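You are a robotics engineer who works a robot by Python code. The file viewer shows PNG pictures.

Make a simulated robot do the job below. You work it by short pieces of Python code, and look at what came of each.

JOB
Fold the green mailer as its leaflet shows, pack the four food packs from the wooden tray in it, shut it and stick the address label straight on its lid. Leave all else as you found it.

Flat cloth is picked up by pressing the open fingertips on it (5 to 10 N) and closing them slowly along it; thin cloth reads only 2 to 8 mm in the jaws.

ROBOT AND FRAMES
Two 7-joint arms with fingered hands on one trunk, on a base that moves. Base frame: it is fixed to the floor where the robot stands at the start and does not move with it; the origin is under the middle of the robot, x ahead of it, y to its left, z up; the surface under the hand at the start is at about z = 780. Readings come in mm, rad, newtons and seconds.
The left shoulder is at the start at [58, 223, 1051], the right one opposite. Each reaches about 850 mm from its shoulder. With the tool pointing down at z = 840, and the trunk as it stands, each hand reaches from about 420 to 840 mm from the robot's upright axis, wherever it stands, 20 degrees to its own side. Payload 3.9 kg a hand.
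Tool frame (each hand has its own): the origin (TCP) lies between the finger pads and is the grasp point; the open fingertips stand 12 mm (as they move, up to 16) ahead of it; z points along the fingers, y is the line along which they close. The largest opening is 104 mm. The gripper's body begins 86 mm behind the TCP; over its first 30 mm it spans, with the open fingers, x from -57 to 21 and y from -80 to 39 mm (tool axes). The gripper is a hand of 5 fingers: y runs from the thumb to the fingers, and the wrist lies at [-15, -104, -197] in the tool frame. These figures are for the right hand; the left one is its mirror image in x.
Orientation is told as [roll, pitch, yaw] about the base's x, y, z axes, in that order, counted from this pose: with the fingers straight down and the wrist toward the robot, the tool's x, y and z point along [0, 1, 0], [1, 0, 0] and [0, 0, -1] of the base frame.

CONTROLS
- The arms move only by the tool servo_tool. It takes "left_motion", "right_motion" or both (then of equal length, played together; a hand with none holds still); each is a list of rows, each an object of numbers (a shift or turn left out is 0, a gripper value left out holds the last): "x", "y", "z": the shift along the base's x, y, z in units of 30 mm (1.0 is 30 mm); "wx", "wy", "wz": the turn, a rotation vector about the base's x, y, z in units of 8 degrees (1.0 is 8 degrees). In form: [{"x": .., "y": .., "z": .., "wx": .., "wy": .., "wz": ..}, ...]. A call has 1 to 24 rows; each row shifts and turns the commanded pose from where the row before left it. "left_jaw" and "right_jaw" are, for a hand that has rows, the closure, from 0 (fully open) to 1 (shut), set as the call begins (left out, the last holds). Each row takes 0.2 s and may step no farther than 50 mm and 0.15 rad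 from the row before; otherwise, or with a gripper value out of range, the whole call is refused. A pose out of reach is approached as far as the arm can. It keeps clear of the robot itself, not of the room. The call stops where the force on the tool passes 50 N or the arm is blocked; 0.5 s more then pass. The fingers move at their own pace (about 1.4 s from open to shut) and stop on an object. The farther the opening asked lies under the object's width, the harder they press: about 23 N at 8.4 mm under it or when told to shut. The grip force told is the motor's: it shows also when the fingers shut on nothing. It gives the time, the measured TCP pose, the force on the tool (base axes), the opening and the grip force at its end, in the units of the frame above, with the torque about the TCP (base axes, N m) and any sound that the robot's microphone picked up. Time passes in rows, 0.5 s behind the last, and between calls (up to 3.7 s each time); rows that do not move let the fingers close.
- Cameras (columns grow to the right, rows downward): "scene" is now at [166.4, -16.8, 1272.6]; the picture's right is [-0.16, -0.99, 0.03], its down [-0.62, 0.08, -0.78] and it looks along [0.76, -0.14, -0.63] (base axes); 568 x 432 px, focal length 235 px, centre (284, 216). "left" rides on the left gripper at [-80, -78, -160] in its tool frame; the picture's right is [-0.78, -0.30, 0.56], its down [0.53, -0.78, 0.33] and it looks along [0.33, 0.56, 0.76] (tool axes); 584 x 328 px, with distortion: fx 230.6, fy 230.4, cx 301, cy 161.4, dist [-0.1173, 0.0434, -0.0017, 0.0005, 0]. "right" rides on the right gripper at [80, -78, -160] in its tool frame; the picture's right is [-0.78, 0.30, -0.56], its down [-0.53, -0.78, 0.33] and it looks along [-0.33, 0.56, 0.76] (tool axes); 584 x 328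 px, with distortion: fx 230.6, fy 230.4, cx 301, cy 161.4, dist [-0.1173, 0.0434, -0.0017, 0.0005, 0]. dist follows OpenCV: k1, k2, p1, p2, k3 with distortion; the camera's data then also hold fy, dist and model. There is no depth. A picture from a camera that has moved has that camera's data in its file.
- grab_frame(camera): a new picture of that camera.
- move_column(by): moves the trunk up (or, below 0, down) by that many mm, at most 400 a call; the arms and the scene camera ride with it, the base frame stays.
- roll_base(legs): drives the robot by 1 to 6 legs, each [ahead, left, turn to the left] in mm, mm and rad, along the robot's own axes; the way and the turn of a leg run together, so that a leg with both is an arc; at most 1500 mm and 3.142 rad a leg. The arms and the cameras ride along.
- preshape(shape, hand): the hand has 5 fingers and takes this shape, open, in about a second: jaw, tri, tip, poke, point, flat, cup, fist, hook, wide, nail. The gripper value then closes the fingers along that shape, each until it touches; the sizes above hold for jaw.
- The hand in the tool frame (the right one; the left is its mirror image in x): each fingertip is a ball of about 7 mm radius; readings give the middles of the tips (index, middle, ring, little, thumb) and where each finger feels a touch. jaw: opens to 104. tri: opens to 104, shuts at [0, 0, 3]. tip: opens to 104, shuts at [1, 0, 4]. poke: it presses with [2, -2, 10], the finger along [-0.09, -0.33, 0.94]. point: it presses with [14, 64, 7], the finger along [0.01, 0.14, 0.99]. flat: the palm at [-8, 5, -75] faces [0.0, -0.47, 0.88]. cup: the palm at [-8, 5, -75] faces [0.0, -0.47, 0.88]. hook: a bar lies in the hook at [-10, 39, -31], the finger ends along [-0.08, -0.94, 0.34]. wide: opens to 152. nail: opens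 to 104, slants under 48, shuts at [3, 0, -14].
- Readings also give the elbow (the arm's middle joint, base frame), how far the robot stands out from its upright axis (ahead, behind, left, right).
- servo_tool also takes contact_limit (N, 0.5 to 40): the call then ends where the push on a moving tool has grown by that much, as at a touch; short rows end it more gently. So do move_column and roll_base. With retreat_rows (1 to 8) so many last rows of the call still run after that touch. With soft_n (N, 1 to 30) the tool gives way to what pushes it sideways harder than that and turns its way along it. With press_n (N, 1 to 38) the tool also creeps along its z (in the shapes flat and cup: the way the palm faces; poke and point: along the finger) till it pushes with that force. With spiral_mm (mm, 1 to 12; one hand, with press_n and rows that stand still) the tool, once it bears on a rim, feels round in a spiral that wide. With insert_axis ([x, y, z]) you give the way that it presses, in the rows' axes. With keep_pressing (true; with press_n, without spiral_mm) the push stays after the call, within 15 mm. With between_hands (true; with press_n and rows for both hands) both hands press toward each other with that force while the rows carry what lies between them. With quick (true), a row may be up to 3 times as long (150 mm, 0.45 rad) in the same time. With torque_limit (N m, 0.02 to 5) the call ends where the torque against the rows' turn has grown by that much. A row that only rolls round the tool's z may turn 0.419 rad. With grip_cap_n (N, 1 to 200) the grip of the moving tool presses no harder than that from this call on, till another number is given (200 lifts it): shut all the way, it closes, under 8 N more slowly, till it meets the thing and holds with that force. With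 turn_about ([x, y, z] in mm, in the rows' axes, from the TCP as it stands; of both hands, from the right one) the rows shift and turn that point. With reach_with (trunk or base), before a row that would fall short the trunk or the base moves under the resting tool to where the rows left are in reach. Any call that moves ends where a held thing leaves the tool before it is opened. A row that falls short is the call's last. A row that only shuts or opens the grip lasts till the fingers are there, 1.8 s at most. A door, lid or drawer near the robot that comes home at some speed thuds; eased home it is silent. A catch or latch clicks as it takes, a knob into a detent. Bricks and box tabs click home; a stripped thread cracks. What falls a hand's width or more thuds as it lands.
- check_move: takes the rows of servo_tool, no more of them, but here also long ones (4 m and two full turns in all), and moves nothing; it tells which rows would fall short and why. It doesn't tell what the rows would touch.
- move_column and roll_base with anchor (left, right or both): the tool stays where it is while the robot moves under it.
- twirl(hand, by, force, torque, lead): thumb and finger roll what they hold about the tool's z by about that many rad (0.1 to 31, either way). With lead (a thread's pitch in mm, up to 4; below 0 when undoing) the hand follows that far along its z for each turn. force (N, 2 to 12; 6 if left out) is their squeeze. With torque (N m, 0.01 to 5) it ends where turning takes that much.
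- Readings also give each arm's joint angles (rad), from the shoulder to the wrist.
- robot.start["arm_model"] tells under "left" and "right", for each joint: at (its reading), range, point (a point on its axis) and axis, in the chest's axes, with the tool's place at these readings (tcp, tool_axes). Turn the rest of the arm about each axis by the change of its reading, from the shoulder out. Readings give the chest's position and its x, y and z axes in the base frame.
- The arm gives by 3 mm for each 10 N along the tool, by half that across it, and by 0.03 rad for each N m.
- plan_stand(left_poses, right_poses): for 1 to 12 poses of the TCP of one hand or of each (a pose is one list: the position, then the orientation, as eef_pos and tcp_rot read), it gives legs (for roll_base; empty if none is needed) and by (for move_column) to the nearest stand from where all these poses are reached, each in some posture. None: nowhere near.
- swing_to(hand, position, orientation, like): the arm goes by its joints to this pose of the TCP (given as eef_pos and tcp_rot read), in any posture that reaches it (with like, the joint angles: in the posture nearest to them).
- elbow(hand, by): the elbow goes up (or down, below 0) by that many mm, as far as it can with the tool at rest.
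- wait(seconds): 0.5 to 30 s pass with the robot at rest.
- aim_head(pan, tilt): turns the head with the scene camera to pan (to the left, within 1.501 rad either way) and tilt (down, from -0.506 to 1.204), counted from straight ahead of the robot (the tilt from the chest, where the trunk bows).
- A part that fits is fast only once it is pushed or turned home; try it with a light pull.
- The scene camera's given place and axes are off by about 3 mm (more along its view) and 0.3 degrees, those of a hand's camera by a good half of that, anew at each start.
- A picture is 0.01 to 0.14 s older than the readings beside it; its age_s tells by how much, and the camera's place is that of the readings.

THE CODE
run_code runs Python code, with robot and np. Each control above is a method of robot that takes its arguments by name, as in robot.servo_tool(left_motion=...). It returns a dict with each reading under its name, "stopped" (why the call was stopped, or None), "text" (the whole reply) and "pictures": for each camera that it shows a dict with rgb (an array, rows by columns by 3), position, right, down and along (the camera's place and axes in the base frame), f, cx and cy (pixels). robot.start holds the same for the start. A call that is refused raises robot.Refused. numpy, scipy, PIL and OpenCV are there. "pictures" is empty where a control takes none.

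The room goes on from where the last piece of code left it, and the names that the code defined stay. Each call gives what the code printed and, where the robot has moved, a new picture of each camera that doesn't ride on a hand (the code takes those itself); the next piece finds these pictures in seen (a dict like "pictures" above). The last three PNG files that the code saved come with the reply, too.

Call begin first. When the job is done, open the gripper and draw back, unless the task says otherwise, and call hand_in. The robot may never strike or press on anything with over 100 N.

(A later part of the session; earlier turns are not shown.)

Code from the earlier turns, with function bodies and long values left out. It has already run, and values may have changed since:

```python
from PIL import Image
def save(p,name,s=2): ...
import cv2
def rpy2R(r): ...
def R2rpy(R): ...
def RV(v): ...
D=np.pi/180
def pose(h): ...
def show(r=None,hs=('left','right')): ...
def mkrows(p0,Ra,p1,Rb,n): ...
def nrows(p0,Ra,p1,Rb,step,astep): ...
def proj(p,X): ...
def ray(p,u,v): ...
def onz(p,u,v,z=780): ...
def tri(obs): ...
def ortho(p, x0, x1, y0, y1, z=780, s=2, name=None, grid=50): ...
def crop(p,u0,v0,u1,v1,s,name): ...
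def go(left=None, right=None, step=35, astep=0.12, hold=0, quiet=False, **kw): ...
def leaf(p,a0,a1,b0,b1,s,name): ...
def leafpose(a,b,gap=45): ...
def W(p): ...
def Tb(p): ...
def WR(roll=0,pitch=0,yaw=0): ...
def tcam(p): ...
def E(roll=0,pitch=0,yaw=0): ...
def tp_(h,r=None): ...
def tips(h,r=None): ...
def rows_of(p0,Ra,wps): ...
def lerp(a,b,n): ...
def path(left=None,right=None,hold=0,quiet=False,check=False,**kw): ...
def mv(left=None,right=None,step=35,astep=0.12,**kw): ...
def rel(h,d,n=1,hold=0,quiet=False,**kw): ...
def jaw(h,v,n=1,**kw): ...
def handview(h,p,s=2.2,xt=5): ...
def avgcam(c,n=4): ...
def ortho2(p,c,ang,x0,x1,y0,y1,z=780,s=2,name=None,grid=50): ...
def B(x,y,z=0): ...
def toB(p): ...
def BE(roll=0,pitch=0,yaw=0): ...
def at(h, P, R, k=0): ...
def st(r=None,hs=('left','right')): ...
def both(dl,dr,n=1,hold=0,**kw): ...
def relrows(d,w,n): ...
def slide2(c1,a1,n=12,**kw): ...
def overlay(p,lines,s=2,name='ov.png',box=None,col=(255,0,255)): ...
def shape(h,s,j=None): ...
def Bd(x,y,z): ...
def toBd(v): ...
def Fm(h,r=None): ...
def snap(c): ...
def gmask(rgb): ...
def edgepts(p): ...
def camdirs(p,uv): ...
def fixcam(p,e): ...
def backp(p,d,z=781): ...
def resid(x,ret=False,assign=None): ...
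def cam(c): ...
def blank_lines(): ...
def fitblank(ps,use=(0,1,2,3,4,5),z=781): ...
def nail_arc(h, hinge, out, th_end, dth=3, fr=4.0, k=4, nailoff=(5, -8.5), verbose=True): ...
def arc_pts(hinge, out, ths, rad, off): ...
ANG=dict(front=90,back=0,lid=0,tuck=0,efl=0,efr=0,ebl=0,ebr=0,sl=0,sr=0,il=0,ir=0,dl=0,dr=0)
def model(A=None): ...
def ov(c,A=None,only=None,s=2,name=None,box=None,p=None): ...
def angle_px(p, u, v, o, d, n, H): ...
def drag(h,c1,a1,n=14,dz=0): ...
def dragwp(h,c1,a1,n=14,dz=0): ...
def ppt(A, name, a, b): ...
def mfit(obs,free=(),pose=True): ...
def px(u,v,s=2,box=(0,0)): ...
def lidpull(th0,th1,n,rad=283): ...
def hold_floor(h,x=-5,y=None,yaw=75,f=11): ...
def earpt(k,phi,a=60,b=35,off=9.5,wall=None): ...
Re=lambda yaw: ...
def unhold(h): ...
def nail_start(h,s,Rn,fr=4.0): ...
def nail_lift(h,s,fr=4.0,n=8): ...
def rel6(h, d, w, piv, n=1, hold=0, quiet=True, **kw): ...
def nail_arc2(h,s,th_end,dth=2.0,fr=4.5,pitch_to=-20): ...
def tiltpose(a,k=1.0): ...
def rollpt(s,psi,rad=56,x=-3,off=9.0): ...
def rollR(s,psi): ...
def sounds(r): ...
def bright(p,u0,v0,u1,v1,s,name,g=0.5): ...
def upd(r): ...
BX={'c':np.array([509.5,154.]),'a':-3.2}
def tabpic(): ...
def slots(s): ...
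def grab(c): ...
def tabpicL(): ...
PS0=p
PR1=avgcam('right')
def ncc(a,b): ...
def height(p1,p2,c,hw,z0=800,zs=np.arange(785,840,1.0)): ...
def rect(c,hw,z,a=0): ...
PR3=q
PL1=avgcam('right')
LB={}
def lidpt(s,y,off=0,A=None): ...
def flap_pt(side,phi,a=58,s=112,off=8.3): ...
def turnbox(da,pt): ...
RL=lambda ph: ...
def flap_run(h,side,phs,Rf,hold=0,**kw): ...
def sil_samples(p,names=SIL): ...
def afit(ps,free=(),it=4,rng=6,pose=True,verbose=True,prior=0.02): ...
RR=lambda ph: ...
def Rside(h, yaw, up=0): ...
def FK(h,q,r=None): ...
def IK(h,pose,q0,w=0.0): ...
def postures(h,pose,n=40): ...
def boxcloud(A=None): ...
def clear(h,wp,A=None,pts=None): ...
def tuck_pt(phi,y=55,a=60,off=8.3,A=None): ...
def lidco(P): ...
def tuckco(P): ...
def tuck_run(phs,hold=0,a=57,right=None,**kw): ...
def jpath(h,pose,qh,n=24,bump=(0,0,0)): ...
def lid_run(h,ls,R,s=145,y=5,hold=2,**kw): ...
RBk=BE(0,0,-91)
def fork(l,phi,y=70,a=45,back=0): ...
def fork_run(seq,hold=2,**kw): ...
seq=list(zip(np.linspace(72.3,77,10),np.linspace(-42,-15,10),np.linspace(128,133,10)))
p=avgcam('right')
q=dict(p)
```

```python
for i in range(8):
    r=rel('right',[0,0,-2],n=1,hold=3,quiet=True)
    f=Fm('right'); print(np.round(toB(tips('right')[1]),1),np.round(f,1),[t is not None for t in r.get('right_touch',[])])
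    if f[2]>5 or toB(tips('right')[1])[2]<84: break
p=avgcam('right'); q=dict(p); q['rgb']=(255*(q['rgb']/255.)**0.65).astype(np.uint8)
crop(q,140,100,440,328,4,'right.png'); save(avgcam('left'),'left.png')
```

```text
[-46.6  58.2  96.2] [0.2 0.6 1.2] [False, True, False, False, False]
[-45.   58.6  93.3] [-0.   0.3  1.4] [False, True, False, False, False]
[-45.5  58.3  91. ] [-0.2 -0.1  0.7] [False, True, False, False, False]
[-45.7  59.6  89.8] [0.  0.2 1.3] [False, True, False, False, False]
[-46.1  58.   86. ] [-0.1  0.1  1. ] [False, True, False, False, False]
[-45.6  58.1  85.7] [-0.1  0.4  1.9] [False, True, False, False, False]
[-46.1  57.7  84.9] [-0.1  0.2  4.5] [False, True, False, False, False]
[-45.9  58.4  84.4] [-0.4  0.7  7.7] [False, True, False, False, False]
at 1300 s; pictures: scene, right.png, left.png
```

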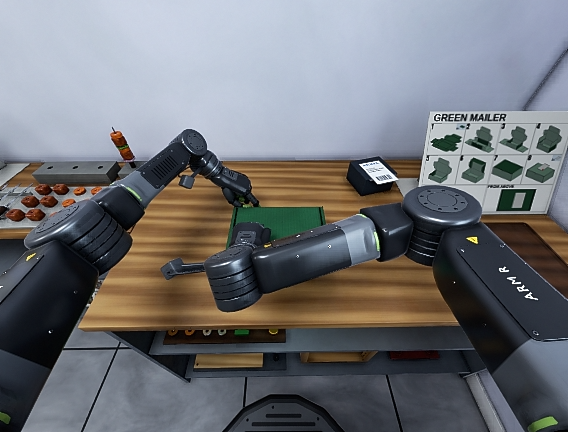

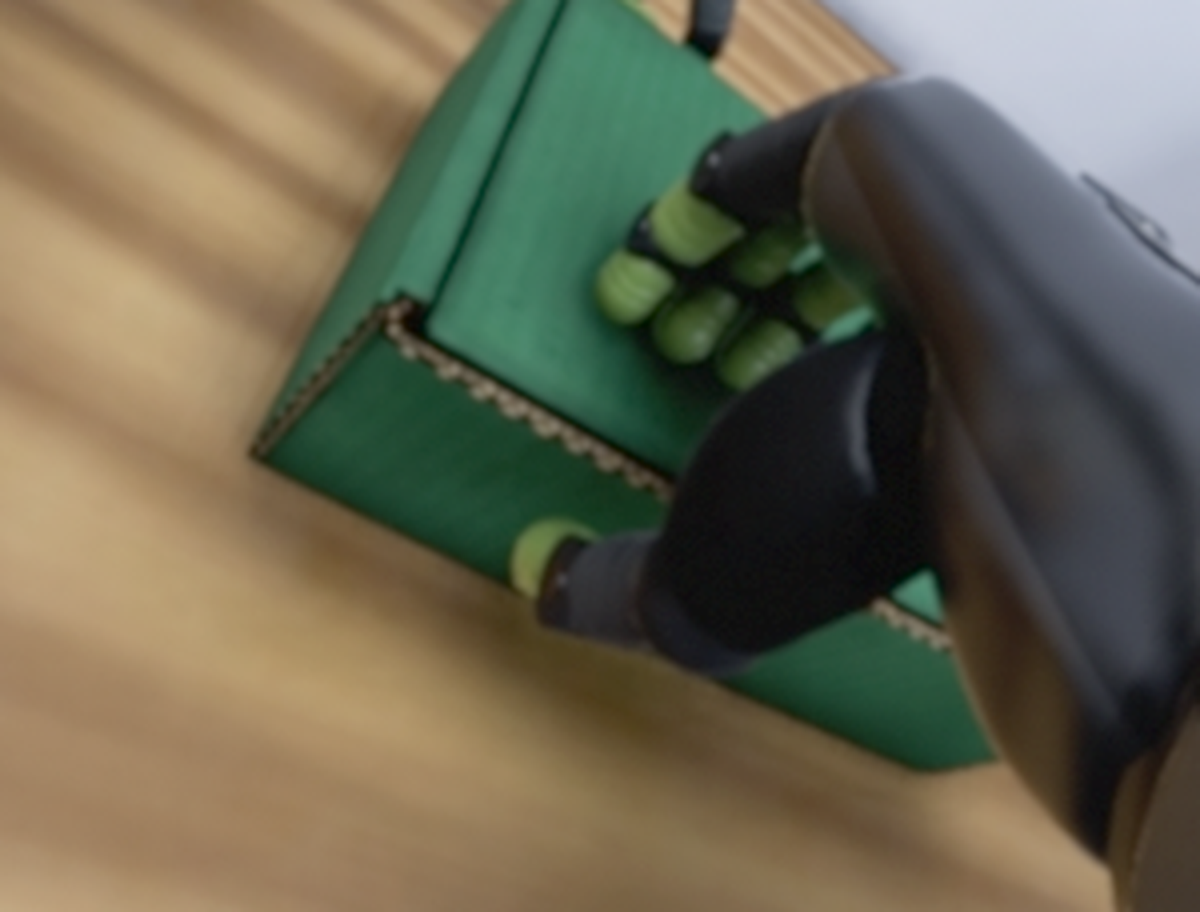

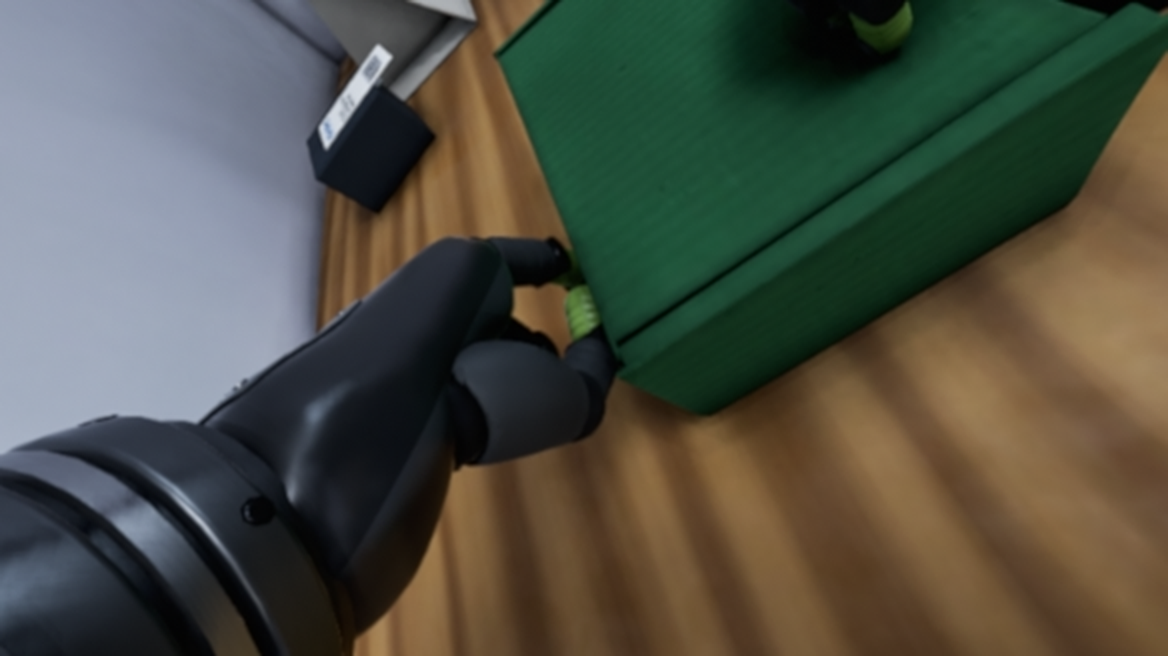

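```python
r=rel('left',[10,0,0],n=2,quiet=True)
r=mv(left=at('left',B(108,70,150),RBk),quiet=True,step=20)
r=mv(left=at('left',B(0,260,130),BE(0,-25,-80)),quiet=True,step=25)
r=upd(robot.wait(seconds=30)); print(Fm('right'))
for i in range(9):
    r=rel('right',[0,0,2],n=1,hold=3,quiet=True)
    f=Fm('right'); print(np.round(toB(tips('right')[1]),1),np.round(f,1),[t is not None for t in r.get('right_touch',[])])
p=avgcam('right'); q=dict(p); q['rgb']=(255*(q['rgb']/255.)**0.65).astype(np.uint8)
crop(q,140,100,440,328,4,'right.png'); save(avgcam('left'),'left.png')
```

```text
[-0.776 -0.141  8.9  ]
[-47.2  58.1  84.4] [-0.5  0.4  6.3] [False, True, False, False, False]
[-45.7  59.1  85. ] [-0.1  0.3  1.4] [False, True, False, False, False]
[-46.6  58.6  88.4] [ 0.1  0.4 -0.3] []
[-46.3  57.5  88.4] [-0.   0.1 -0.1] []
[-46.3  57.4  90.1] [ 0.1 -0.2 -0.1] []
[-44.7  57.3  93.4] [ 0.3  0.2 -0.3] []
[-45.6  59.   94.8] [0.  0.  0.2] []
[-47.4  57.2  96.5] [ 0.1  0.  -0.1] []
[-47.1  58.   97.4] [0.3 0.1 0.1] []
at 1344 s; pictures: scene, right.png, left.png
```

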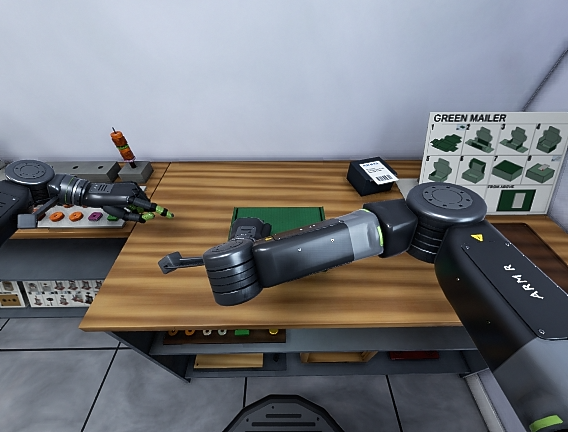

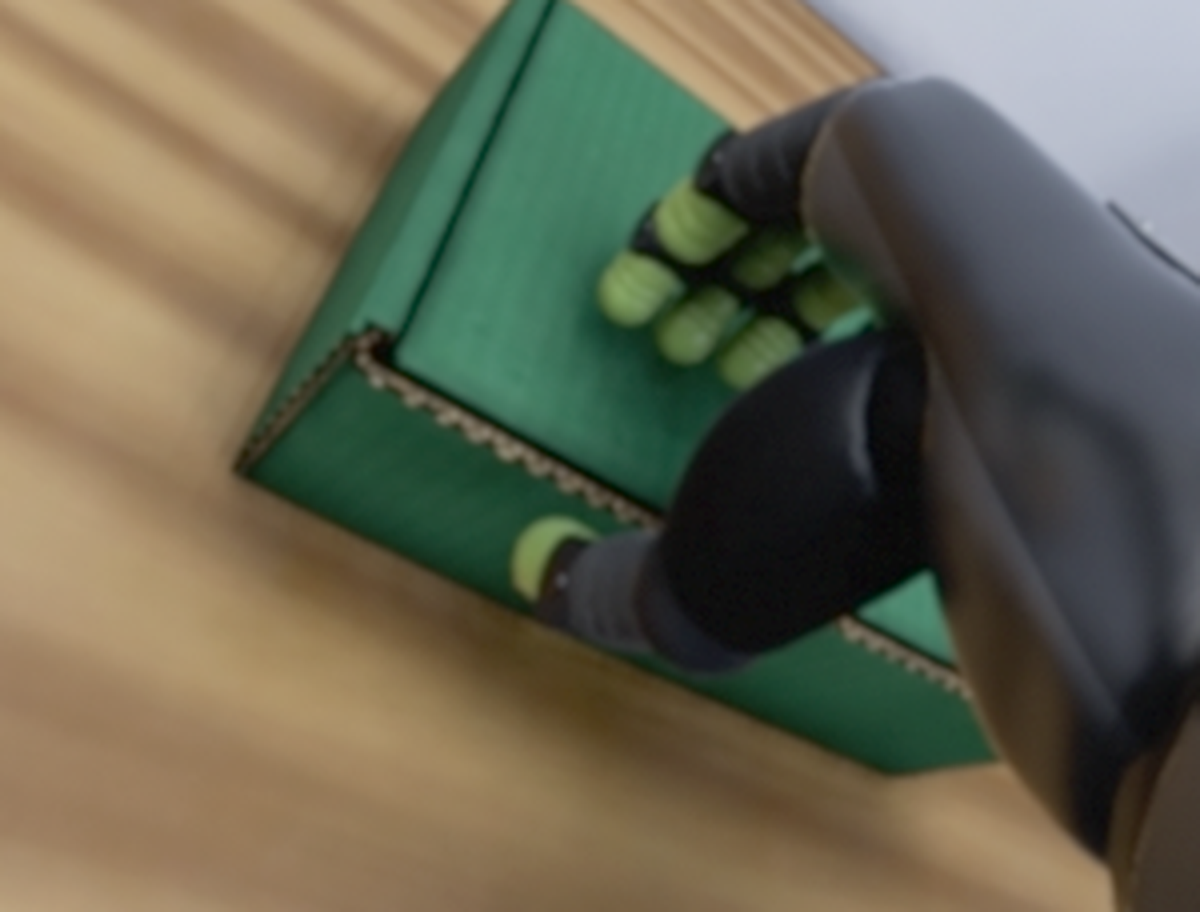

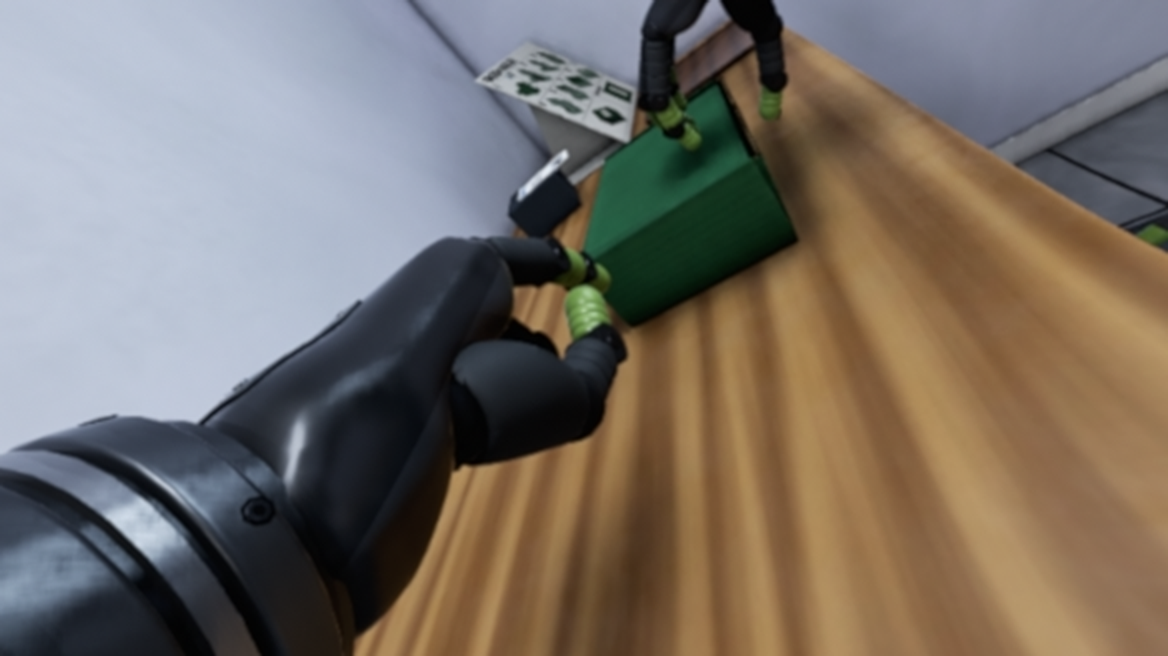

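```python
r=mv(right=(B(-70,50,170),BE(0,-15,0)),quiet=True,step=20)
r=mv(right=([560,-150,960],E(0,-30,16)),quiet=True,right_jaw=0.66)
la=16.1; e1=np.array([np.cos(la*D),np.sin(la*D),0]); e2=np.array([-e1[1],e1[0],0]); L0=(LB['fl']+LB['fr'])/2
def LP(a,b,z=0): return L0+e1*a+e2*b+[0,0,z]
RG=E(0,-58,la)
path(right=[(LP(-90,10,30),RG),(LP(-30,10,0),RG),(LP(12,10,0),RG)],check=True)
r=mv(left=at('left',B(-20,190,200),BE(0,0,-60)),hold=2)
print(r['right_joint angles'],Tb(r['right_elbow']))
ANG.update(lid=93.5,tuck=88,dl=97,dr=95)
ps=[avgcam(c) for c in ('scene','left','right')]
ortho(ps[0],420,680,20,320,z=859,s=3.5,name='a.png'); ortho(ps[1],420,680,20,320,z=859,s=3.5,name='b.png'); save(ps[2],'right.png')
```

```text
every row is in reach
right fingertips at the last pose, as now bent (base frame): [[626.0, -465.0, 872.0], [624.0, -482.0, 873.0], [618.0, -497.0, 875.0], [607.0, -511.0, 883.0], [599.0, -467.0, 831.0]]
L [511.8 418.9 979.6] rpy [  0.1   0.3 -60.8] F [ 0.   0.3 -0.2] w 0.0 gf 0.1
[1.623, 1.405, -1.614, 2.061, 0.731, -0.482, 0.876] [ 132.781 -384.841 1105.1  ]
at 1350 s; pictures: scene, a.png, b.png, right.png
```

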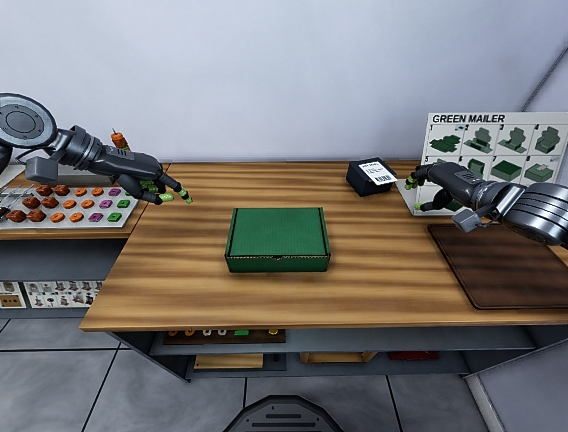

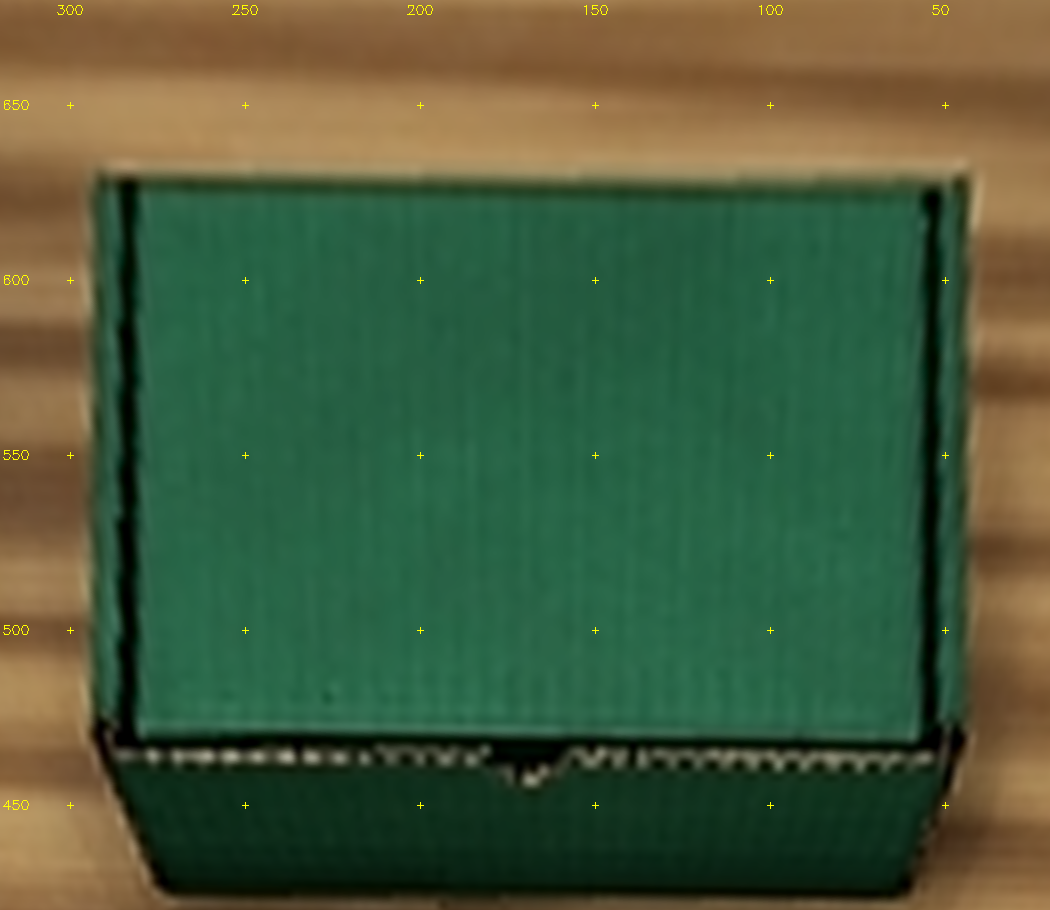

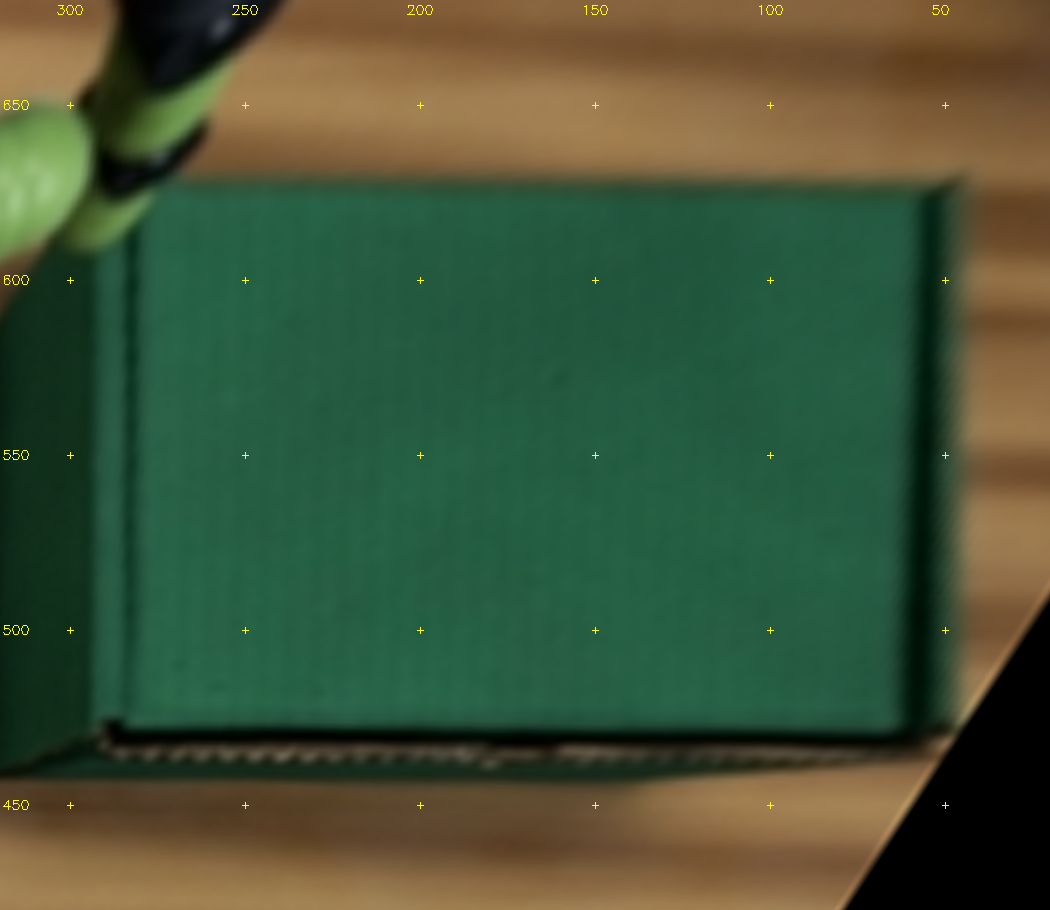

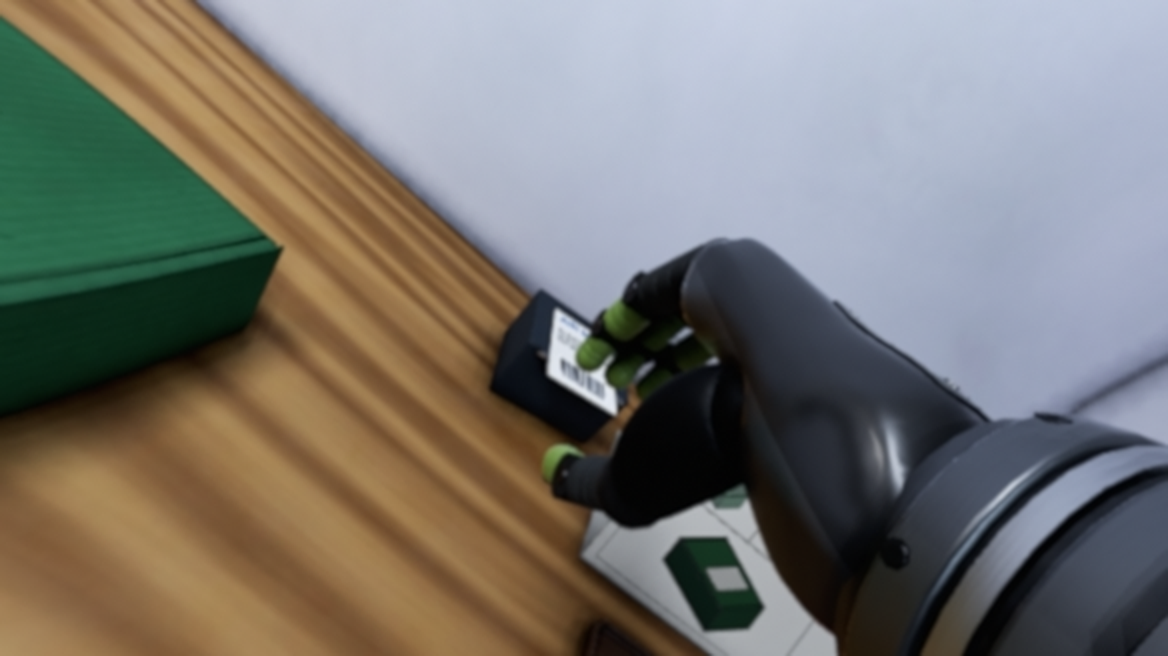

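```python
print(np.round(onz(PR1,*px(212,5,2),781),1),np.round(onz(PR1,*px(668,214,2),781),1))
# leaflet plane from its bottom edge and top-left corner
Pa=onz(PR1,*px(212,5,2),781); Pb=onz(PR1,*px(668,214,2),781)
Pt,res=tri([(PS0,*px(566,121,2)),(PL1,*px(791,199,2))]); print(Pt,res)
Pl,res=tri([(PS0,*px(586,339,2)),(PL1,*px(518,560,2))]); print(Pl,res)
ex=(Pb-Pa)/np.linalg.norm(Pb-Pa); ey=Pt-Pl; ey-=ex*(ey@ex); ey/=np.linalg.norm(ey)
def leafim(p,x0,x1,y0,y1,s):
    X,Y=np.meshgrid(np.arange(x0,x1,1/s),np.arange(y1,y0,-1/s)); P=Pl+X[...,None]*ex+Y[...,None]*ey
    uv=proj(p,P.reshape(-1,3)).reshape(X.shape+(2,)).astype(np.float32); return cv2.remap(p['rgb'],uv[...,0],uv[...,1],cv2.INTER_CUBIC)
Image.fromarray(leafim(PR1,210,430,0,200,5)).save('a.png')
Image.fromarray(leafim(PR3,0,430,0,200,2.6)).save('b.png')
```

```text
[ 663.8 -262.   781. ] [ 666.6 -682.3  781. ]
[ 814.243 -259.548 1043.889] [array([-0.5, -0.5]), array([0. , 1.5])]
[ 665.54  -260.235  782.372] [array([ 0.1, -0. ]), array([-0.2, -0. ])]
at 1350 s; pictures: a.png, b.png
```

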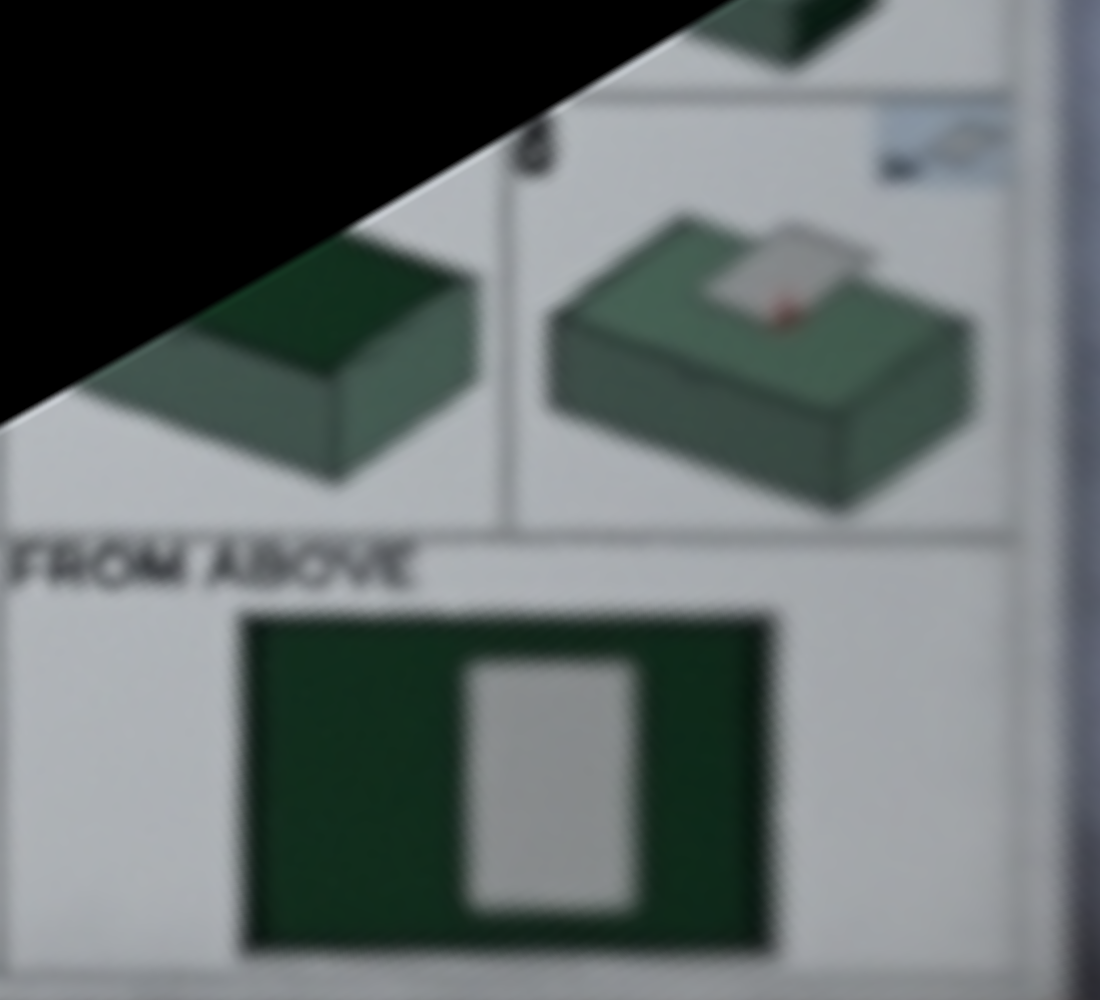

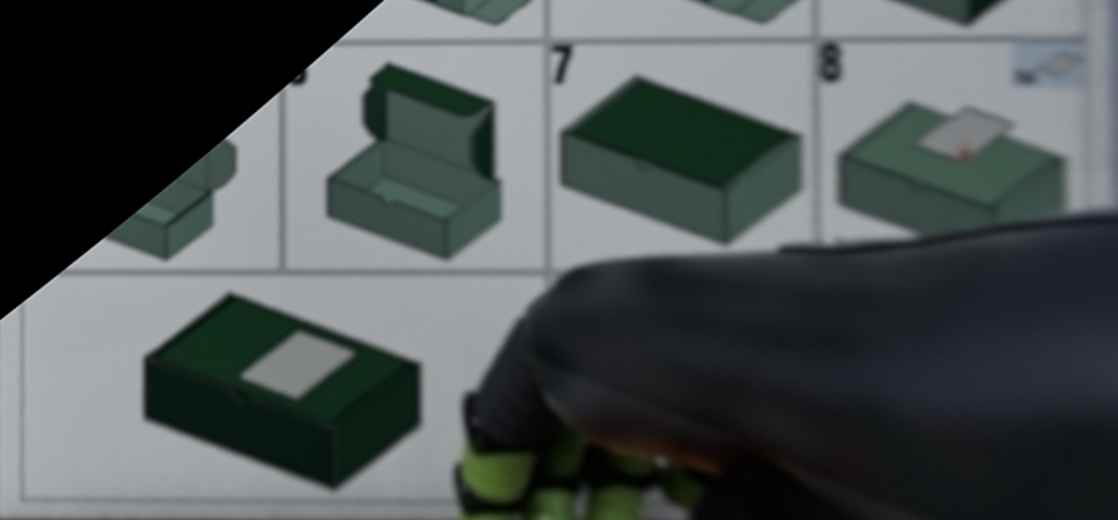

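```python
BX['c']=np.array([548.5,168.5]); BX['a']=-0.6
r=mv(right=(LP(-100,10,35),RG),step=20,quiet=True)
r=mv(right=(LP(-40,10,2),RG),step=10,hold=2)
print(r['right_joint angles'],Tb(r['right_elbow']),np.round(FK('right',r['right_joint angles'])[2][5]))
def toL(P): x=np.array(P)-L0; return np.round([x@e1,x@e2,x[2]],1)
print([toL(t) for t in tips('right')])
upd(robot.aim_head(pan=-0.45,tilt=0.6))
PL3=avgcam('right'); PL4=avgcam('scene')
lab=np.array([LB[k] for k in ('fl','fr','br','bl','fl')])
overlay(PL3,[lab],4,'right.png',(170,100,400,280))
c=proj(PL4,L0)[0].astype(int); overlay(PL4,[lab],6,'a.png',(c[0]-70,c[1]-60,c[0]+100,c[1]+80))
```

```text
R [ 702.1 -180.8  857. ] rpy [  0.6 -58.2  15.6] F [ 0.2  0.1 -0.3] w 34.4 gf 0.1
[0.508, 0.485, -0.037, 1.292, -1.21, 0.394, 1.723] [ 194.531 -214.152  847.1  ] [ 491. -257.  873.]
[array([-23.2,  16.6,  20.9]), array([-22.4,  -0.5,  22.8]), array([-25.3, -16.1,  23.8]), array([-35.2, -31.3,  31.8]), array([-49.3,  10.4, -19.5])]
at 1357 s; pictures: scene, right.png, a.png
```

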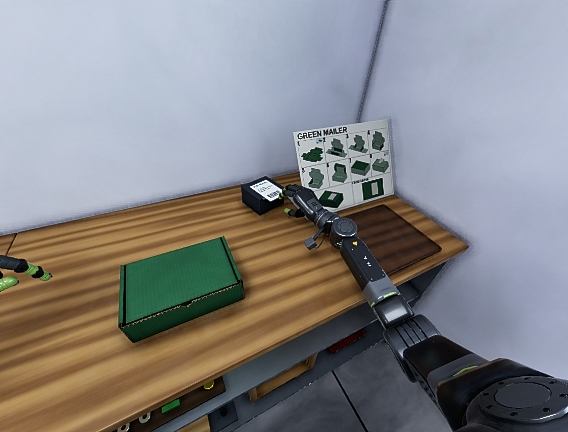

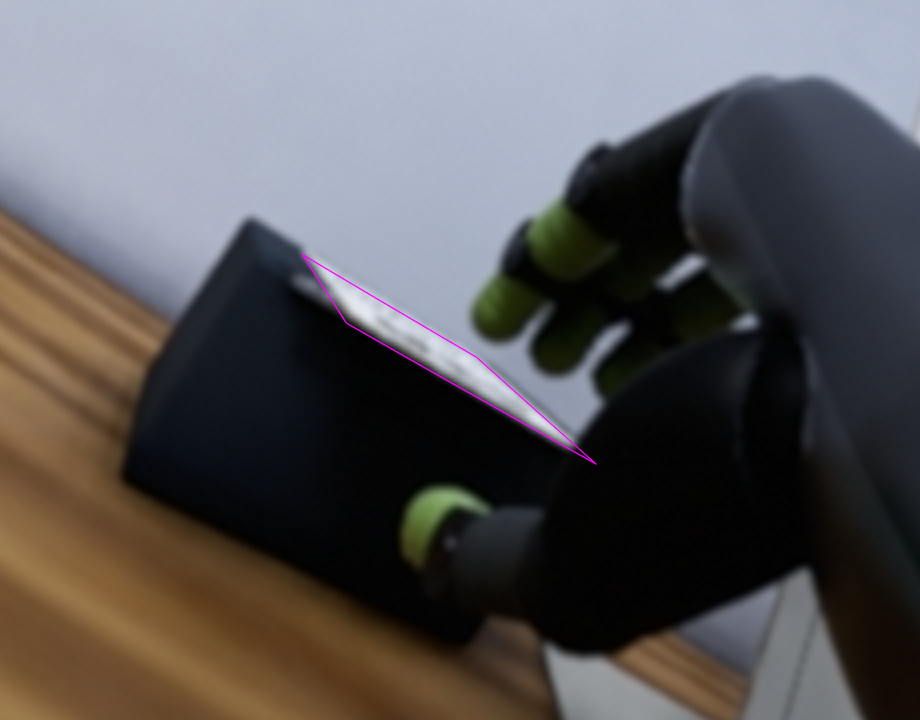

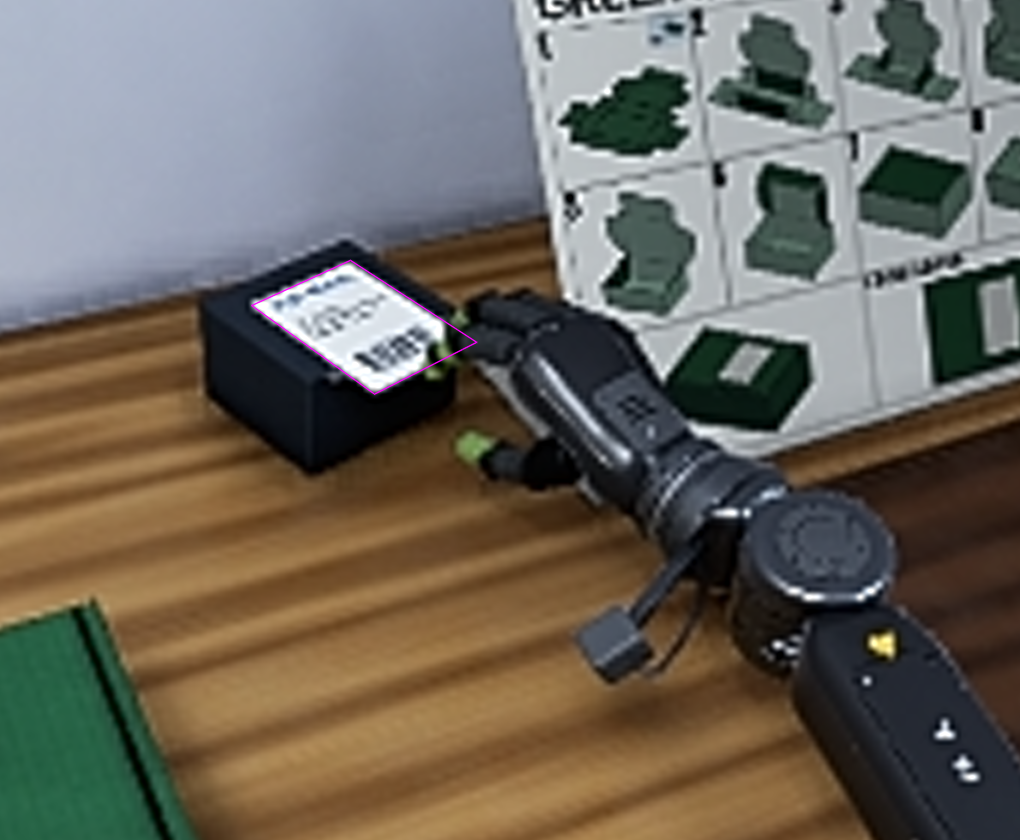

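```python
r=upd(robot.elbow(hand='right',by=70)); print(r['right_joint angles'],Tb(r['right_elbow'])); st(r,('right',))
r=mv(right=(LP(-10,10,2.3),RG),step=6,hold=1,contact_limit=1.5,quiet=True)
r=mv(right=(LP(12.5,10,2.3),RG),step=4,hold=2,contact_limit=1.5)
print(Tb(r['right_elbow']),[toL(t) for t in tips('right')])
r=jaw('right',0.87,n=3); st(r,('right',)); print([toL(t) for t in tips('right')])
q=avgcam('right'); q['rgb']=(255*(q['rgb']/255.)**0.7).astype(np.uint8); overlay(q,[lab],5,'right.png',(190,100,390,270))
p=avgcam('scene'); c=proj(p,L0)[0].astype(int); overlay(p,[lab],6,'a.png',(c[0]-70,c[1]-60,c[0]+100,c[1]+80))
```

```text
[0.635, 0.799, -0.593, 1.288, 0.354, 0.218, 0.579] [ 190.551 -291.038  909.   ]
R [ 702.2 -180.9  856.9] rpy [  0.6 -58.2  15.5] F [ 0.1  0.6 -0.3] w 34.4 gf 0.0
R [ 752.3 -168.1  855.3] rpy [ -0.1 -57.9  16.2] F [ 0.7  0.2 -0.5] w 34.4 gf 0.1
[ 244.264 -267.094  927.   ] [array([28.7, 15. , 19. ]), array([29.6, -2.1, 21.1]), array([ 26.6, -17.7,  22.2]), array([ 16.8, -32.8,  30.4]), array([  2.3,   8.5, -21.1])]
R [ 752.3 -168.5  855.2] rpy [ -0.1 -57.9  16.2] F [-0.  -0.1 -0.1] w 13.0 gf 0.0
[array([24. , 15. , 10.4]), array([23.5, -2.3, 10.3]), array([ 21.7, -17.9,  14. ]), array([ 11.3, -34. ,  21.2]), array([  7.4,   8.1, -13.3])]
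at 1364 s; pictures: scene, right.png, a.png
```

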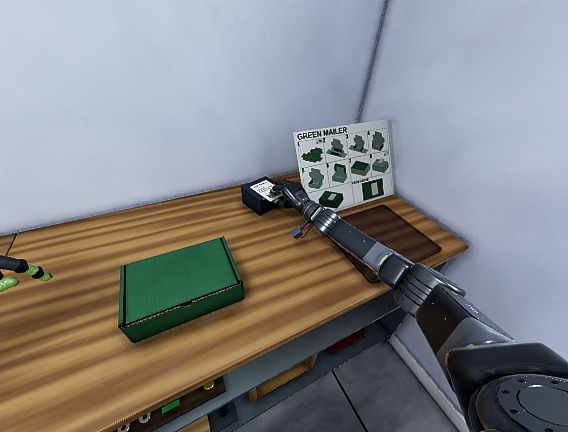

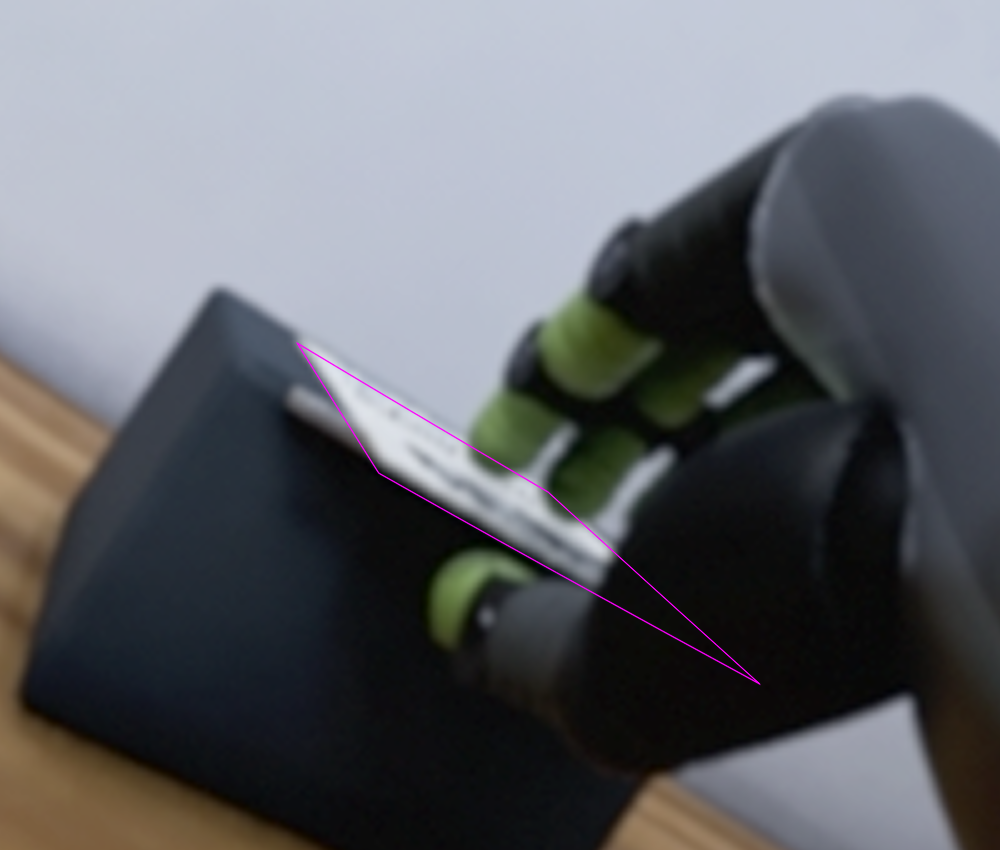

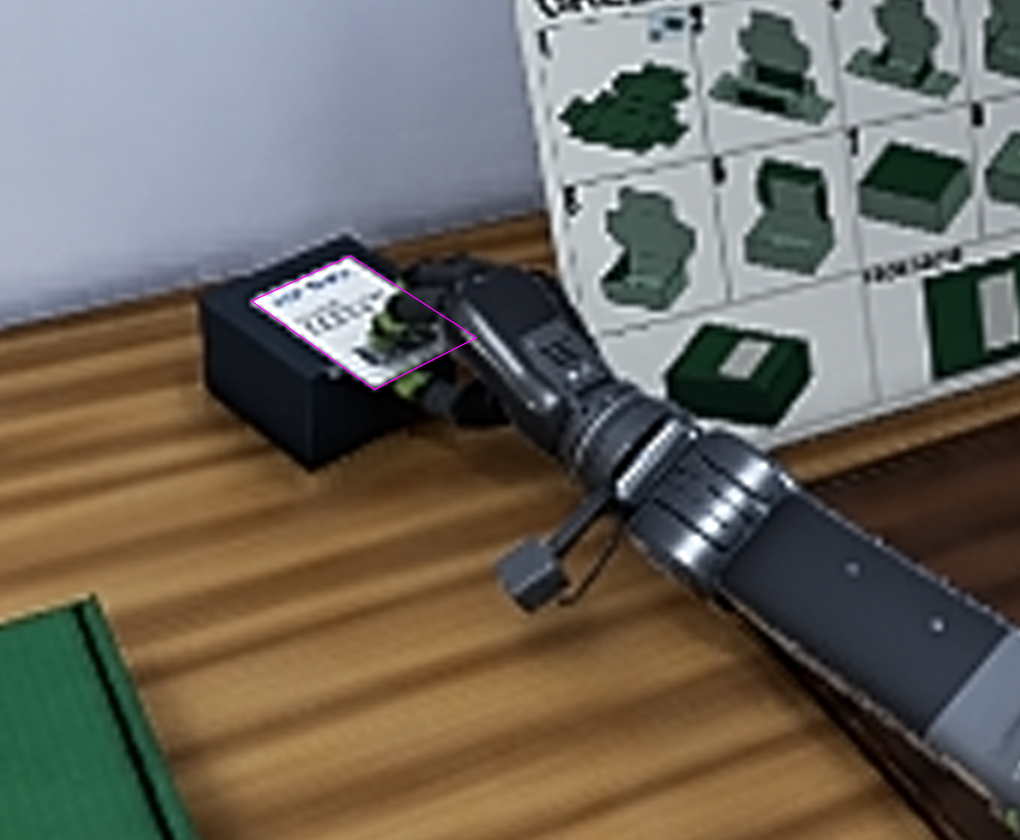

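```python
r=rel('right',e1*2+[0,0,1.0],n=1,hold=1,quiet=True)
r=jaw('right',1.0,n=8,grip_cap_n=7); st(r,('right',)); print([toL(t) for t in tips('right')],r['right_ft_torque'])
q=avgcam('right'); q['rgb']=(255*(q['rgb']/255.)**0.7).astype(np.uint8); overlay(q,[lab],5,'right.png',(190,100,390,270))
p=avgcam('scene'); c=proj(p,L0)[0].astype(int); overlay(p,[lab],6,'a.png',(c[0]-70,c[1]-60,c[0]+100,c[1]+80))
```

```text
R [ 755.  -166.5  858.5] rpy [ -0.2 -58.1  16.5] F [-0.  -0.   0.8] w 3.7 gf 6.9
   right_touch : [[7.7, 1.8, 5.5], [-11.0, 4.6, 10.2], [-29.1, -0.3, 4.7], None, [-0.1, -8.7, -9.8]]
[array([22.9, 15.9,  7.9]), array([21.9, -0.5,  8. ]), array([ 19. , -17.8,   7.5]), array([  8.4, -34.1,  14.1]), array([11.2,  9.6, -4.5])] [-0.1, -0.13, 0.0]
at 1367 s; pictures: scene, right.png, a.png
```

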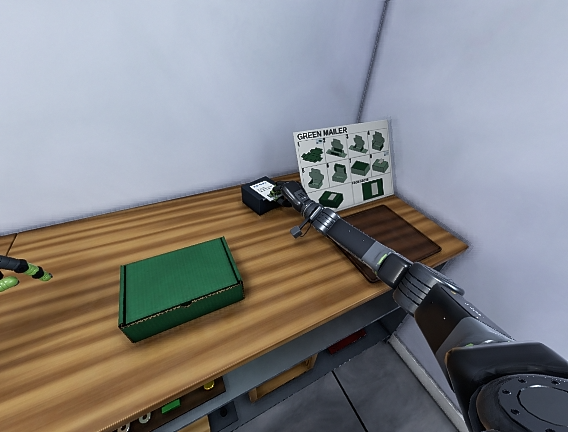

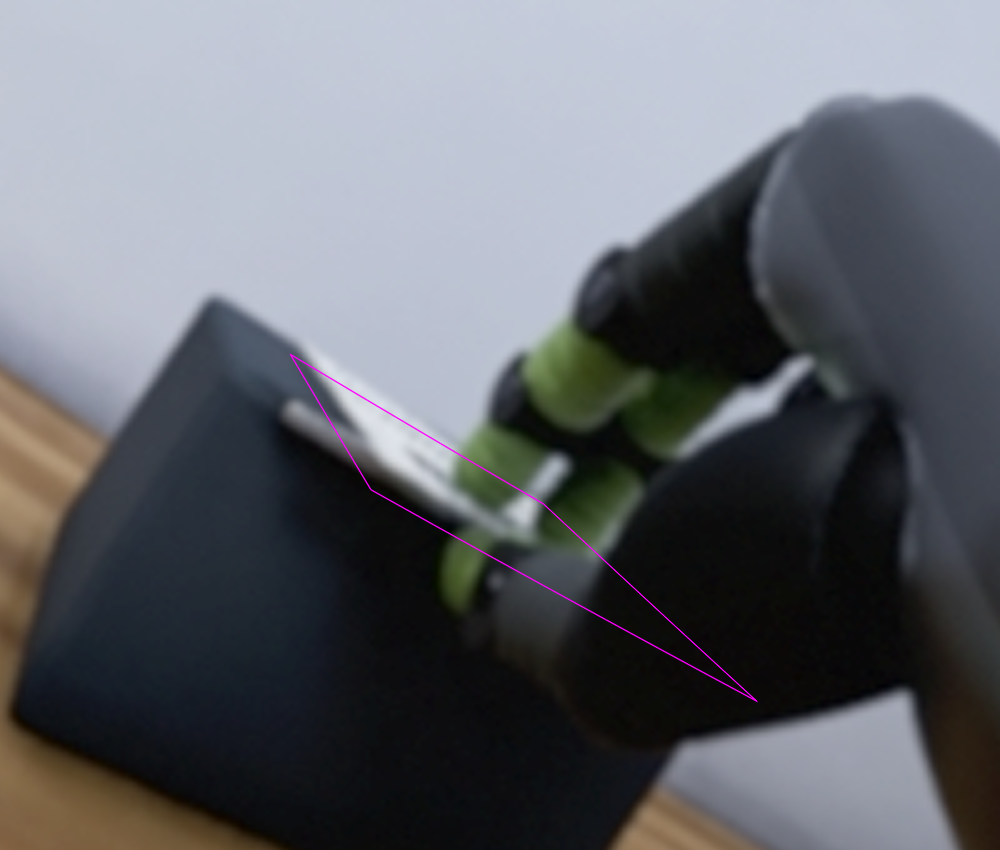

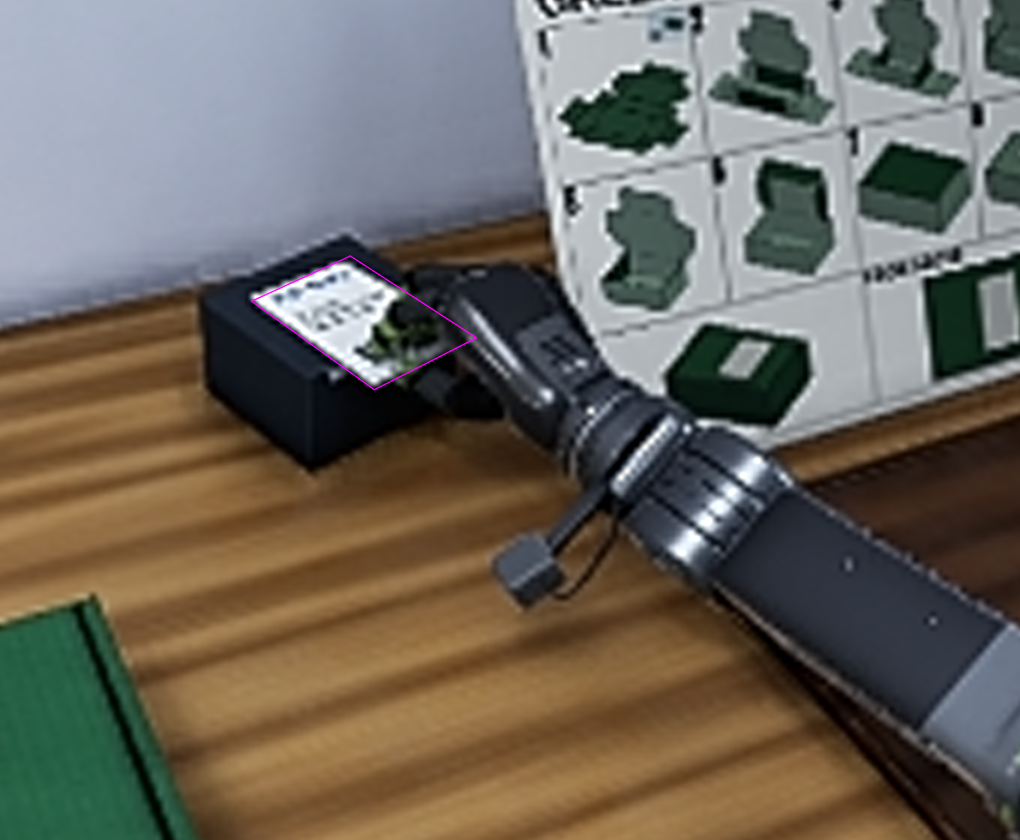

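```python
def look_label():
    global PLr,PLs
    PLr=avgcam('right'); q=dict(PLr); q['rgb']=(255*(q['rgb']/255.)**0.7).astype(np.uint8); overlay(q,[lab],5,'right.png',(190,100,390,270))
    PLs=avgcam('scene'); c=proj(PLs,L0)[0].astype(int); overlay(PLs,[lab],6,'a.png',(c[0]-70,c[1]-60,c[0]+100,c[1]+80))
for i in range(3):
    r=rel('right',-e1*4+[0,0,3],n=2,hold=2,quiet=True,contact_limit=4)
    print(toL(tp_('right')[0]),np.round(Tb(r.get('right_mean force',r['right_wrist_force'])),1),r['right_width'],r.get('right_touch'))
look_label()
```

```text
[10.9  9.8  7.1] [0.3 0.5 1. ] 1.7 [[6.4, 1.4, 6.4], [-10.8, 2.5, 8.9], [-28.1, -0.9, 4.0], None, [-0.2, -9.0, -9.9]]
[ 6.9  7.5 10.6] [0.8 0.1 0.7] 3.8 [[5.9, 2.1, 5.1], [-7.9, 2.9, 8.2], [-27.1, -2.2, 2.9], None, [0.0, -8.7, -10.8]]
[ 3.2 10.1 12.1] [-0.1  0.4  1. ] 3.9 [[6.2, 1.0, 5.7], [-8.9, 1.0, 6.8], [-27.6, -2.0, 3.6], None, [0.7, -8.4, -9.7]]
at 1370 s; pictures: scene, right.png, a.png
```

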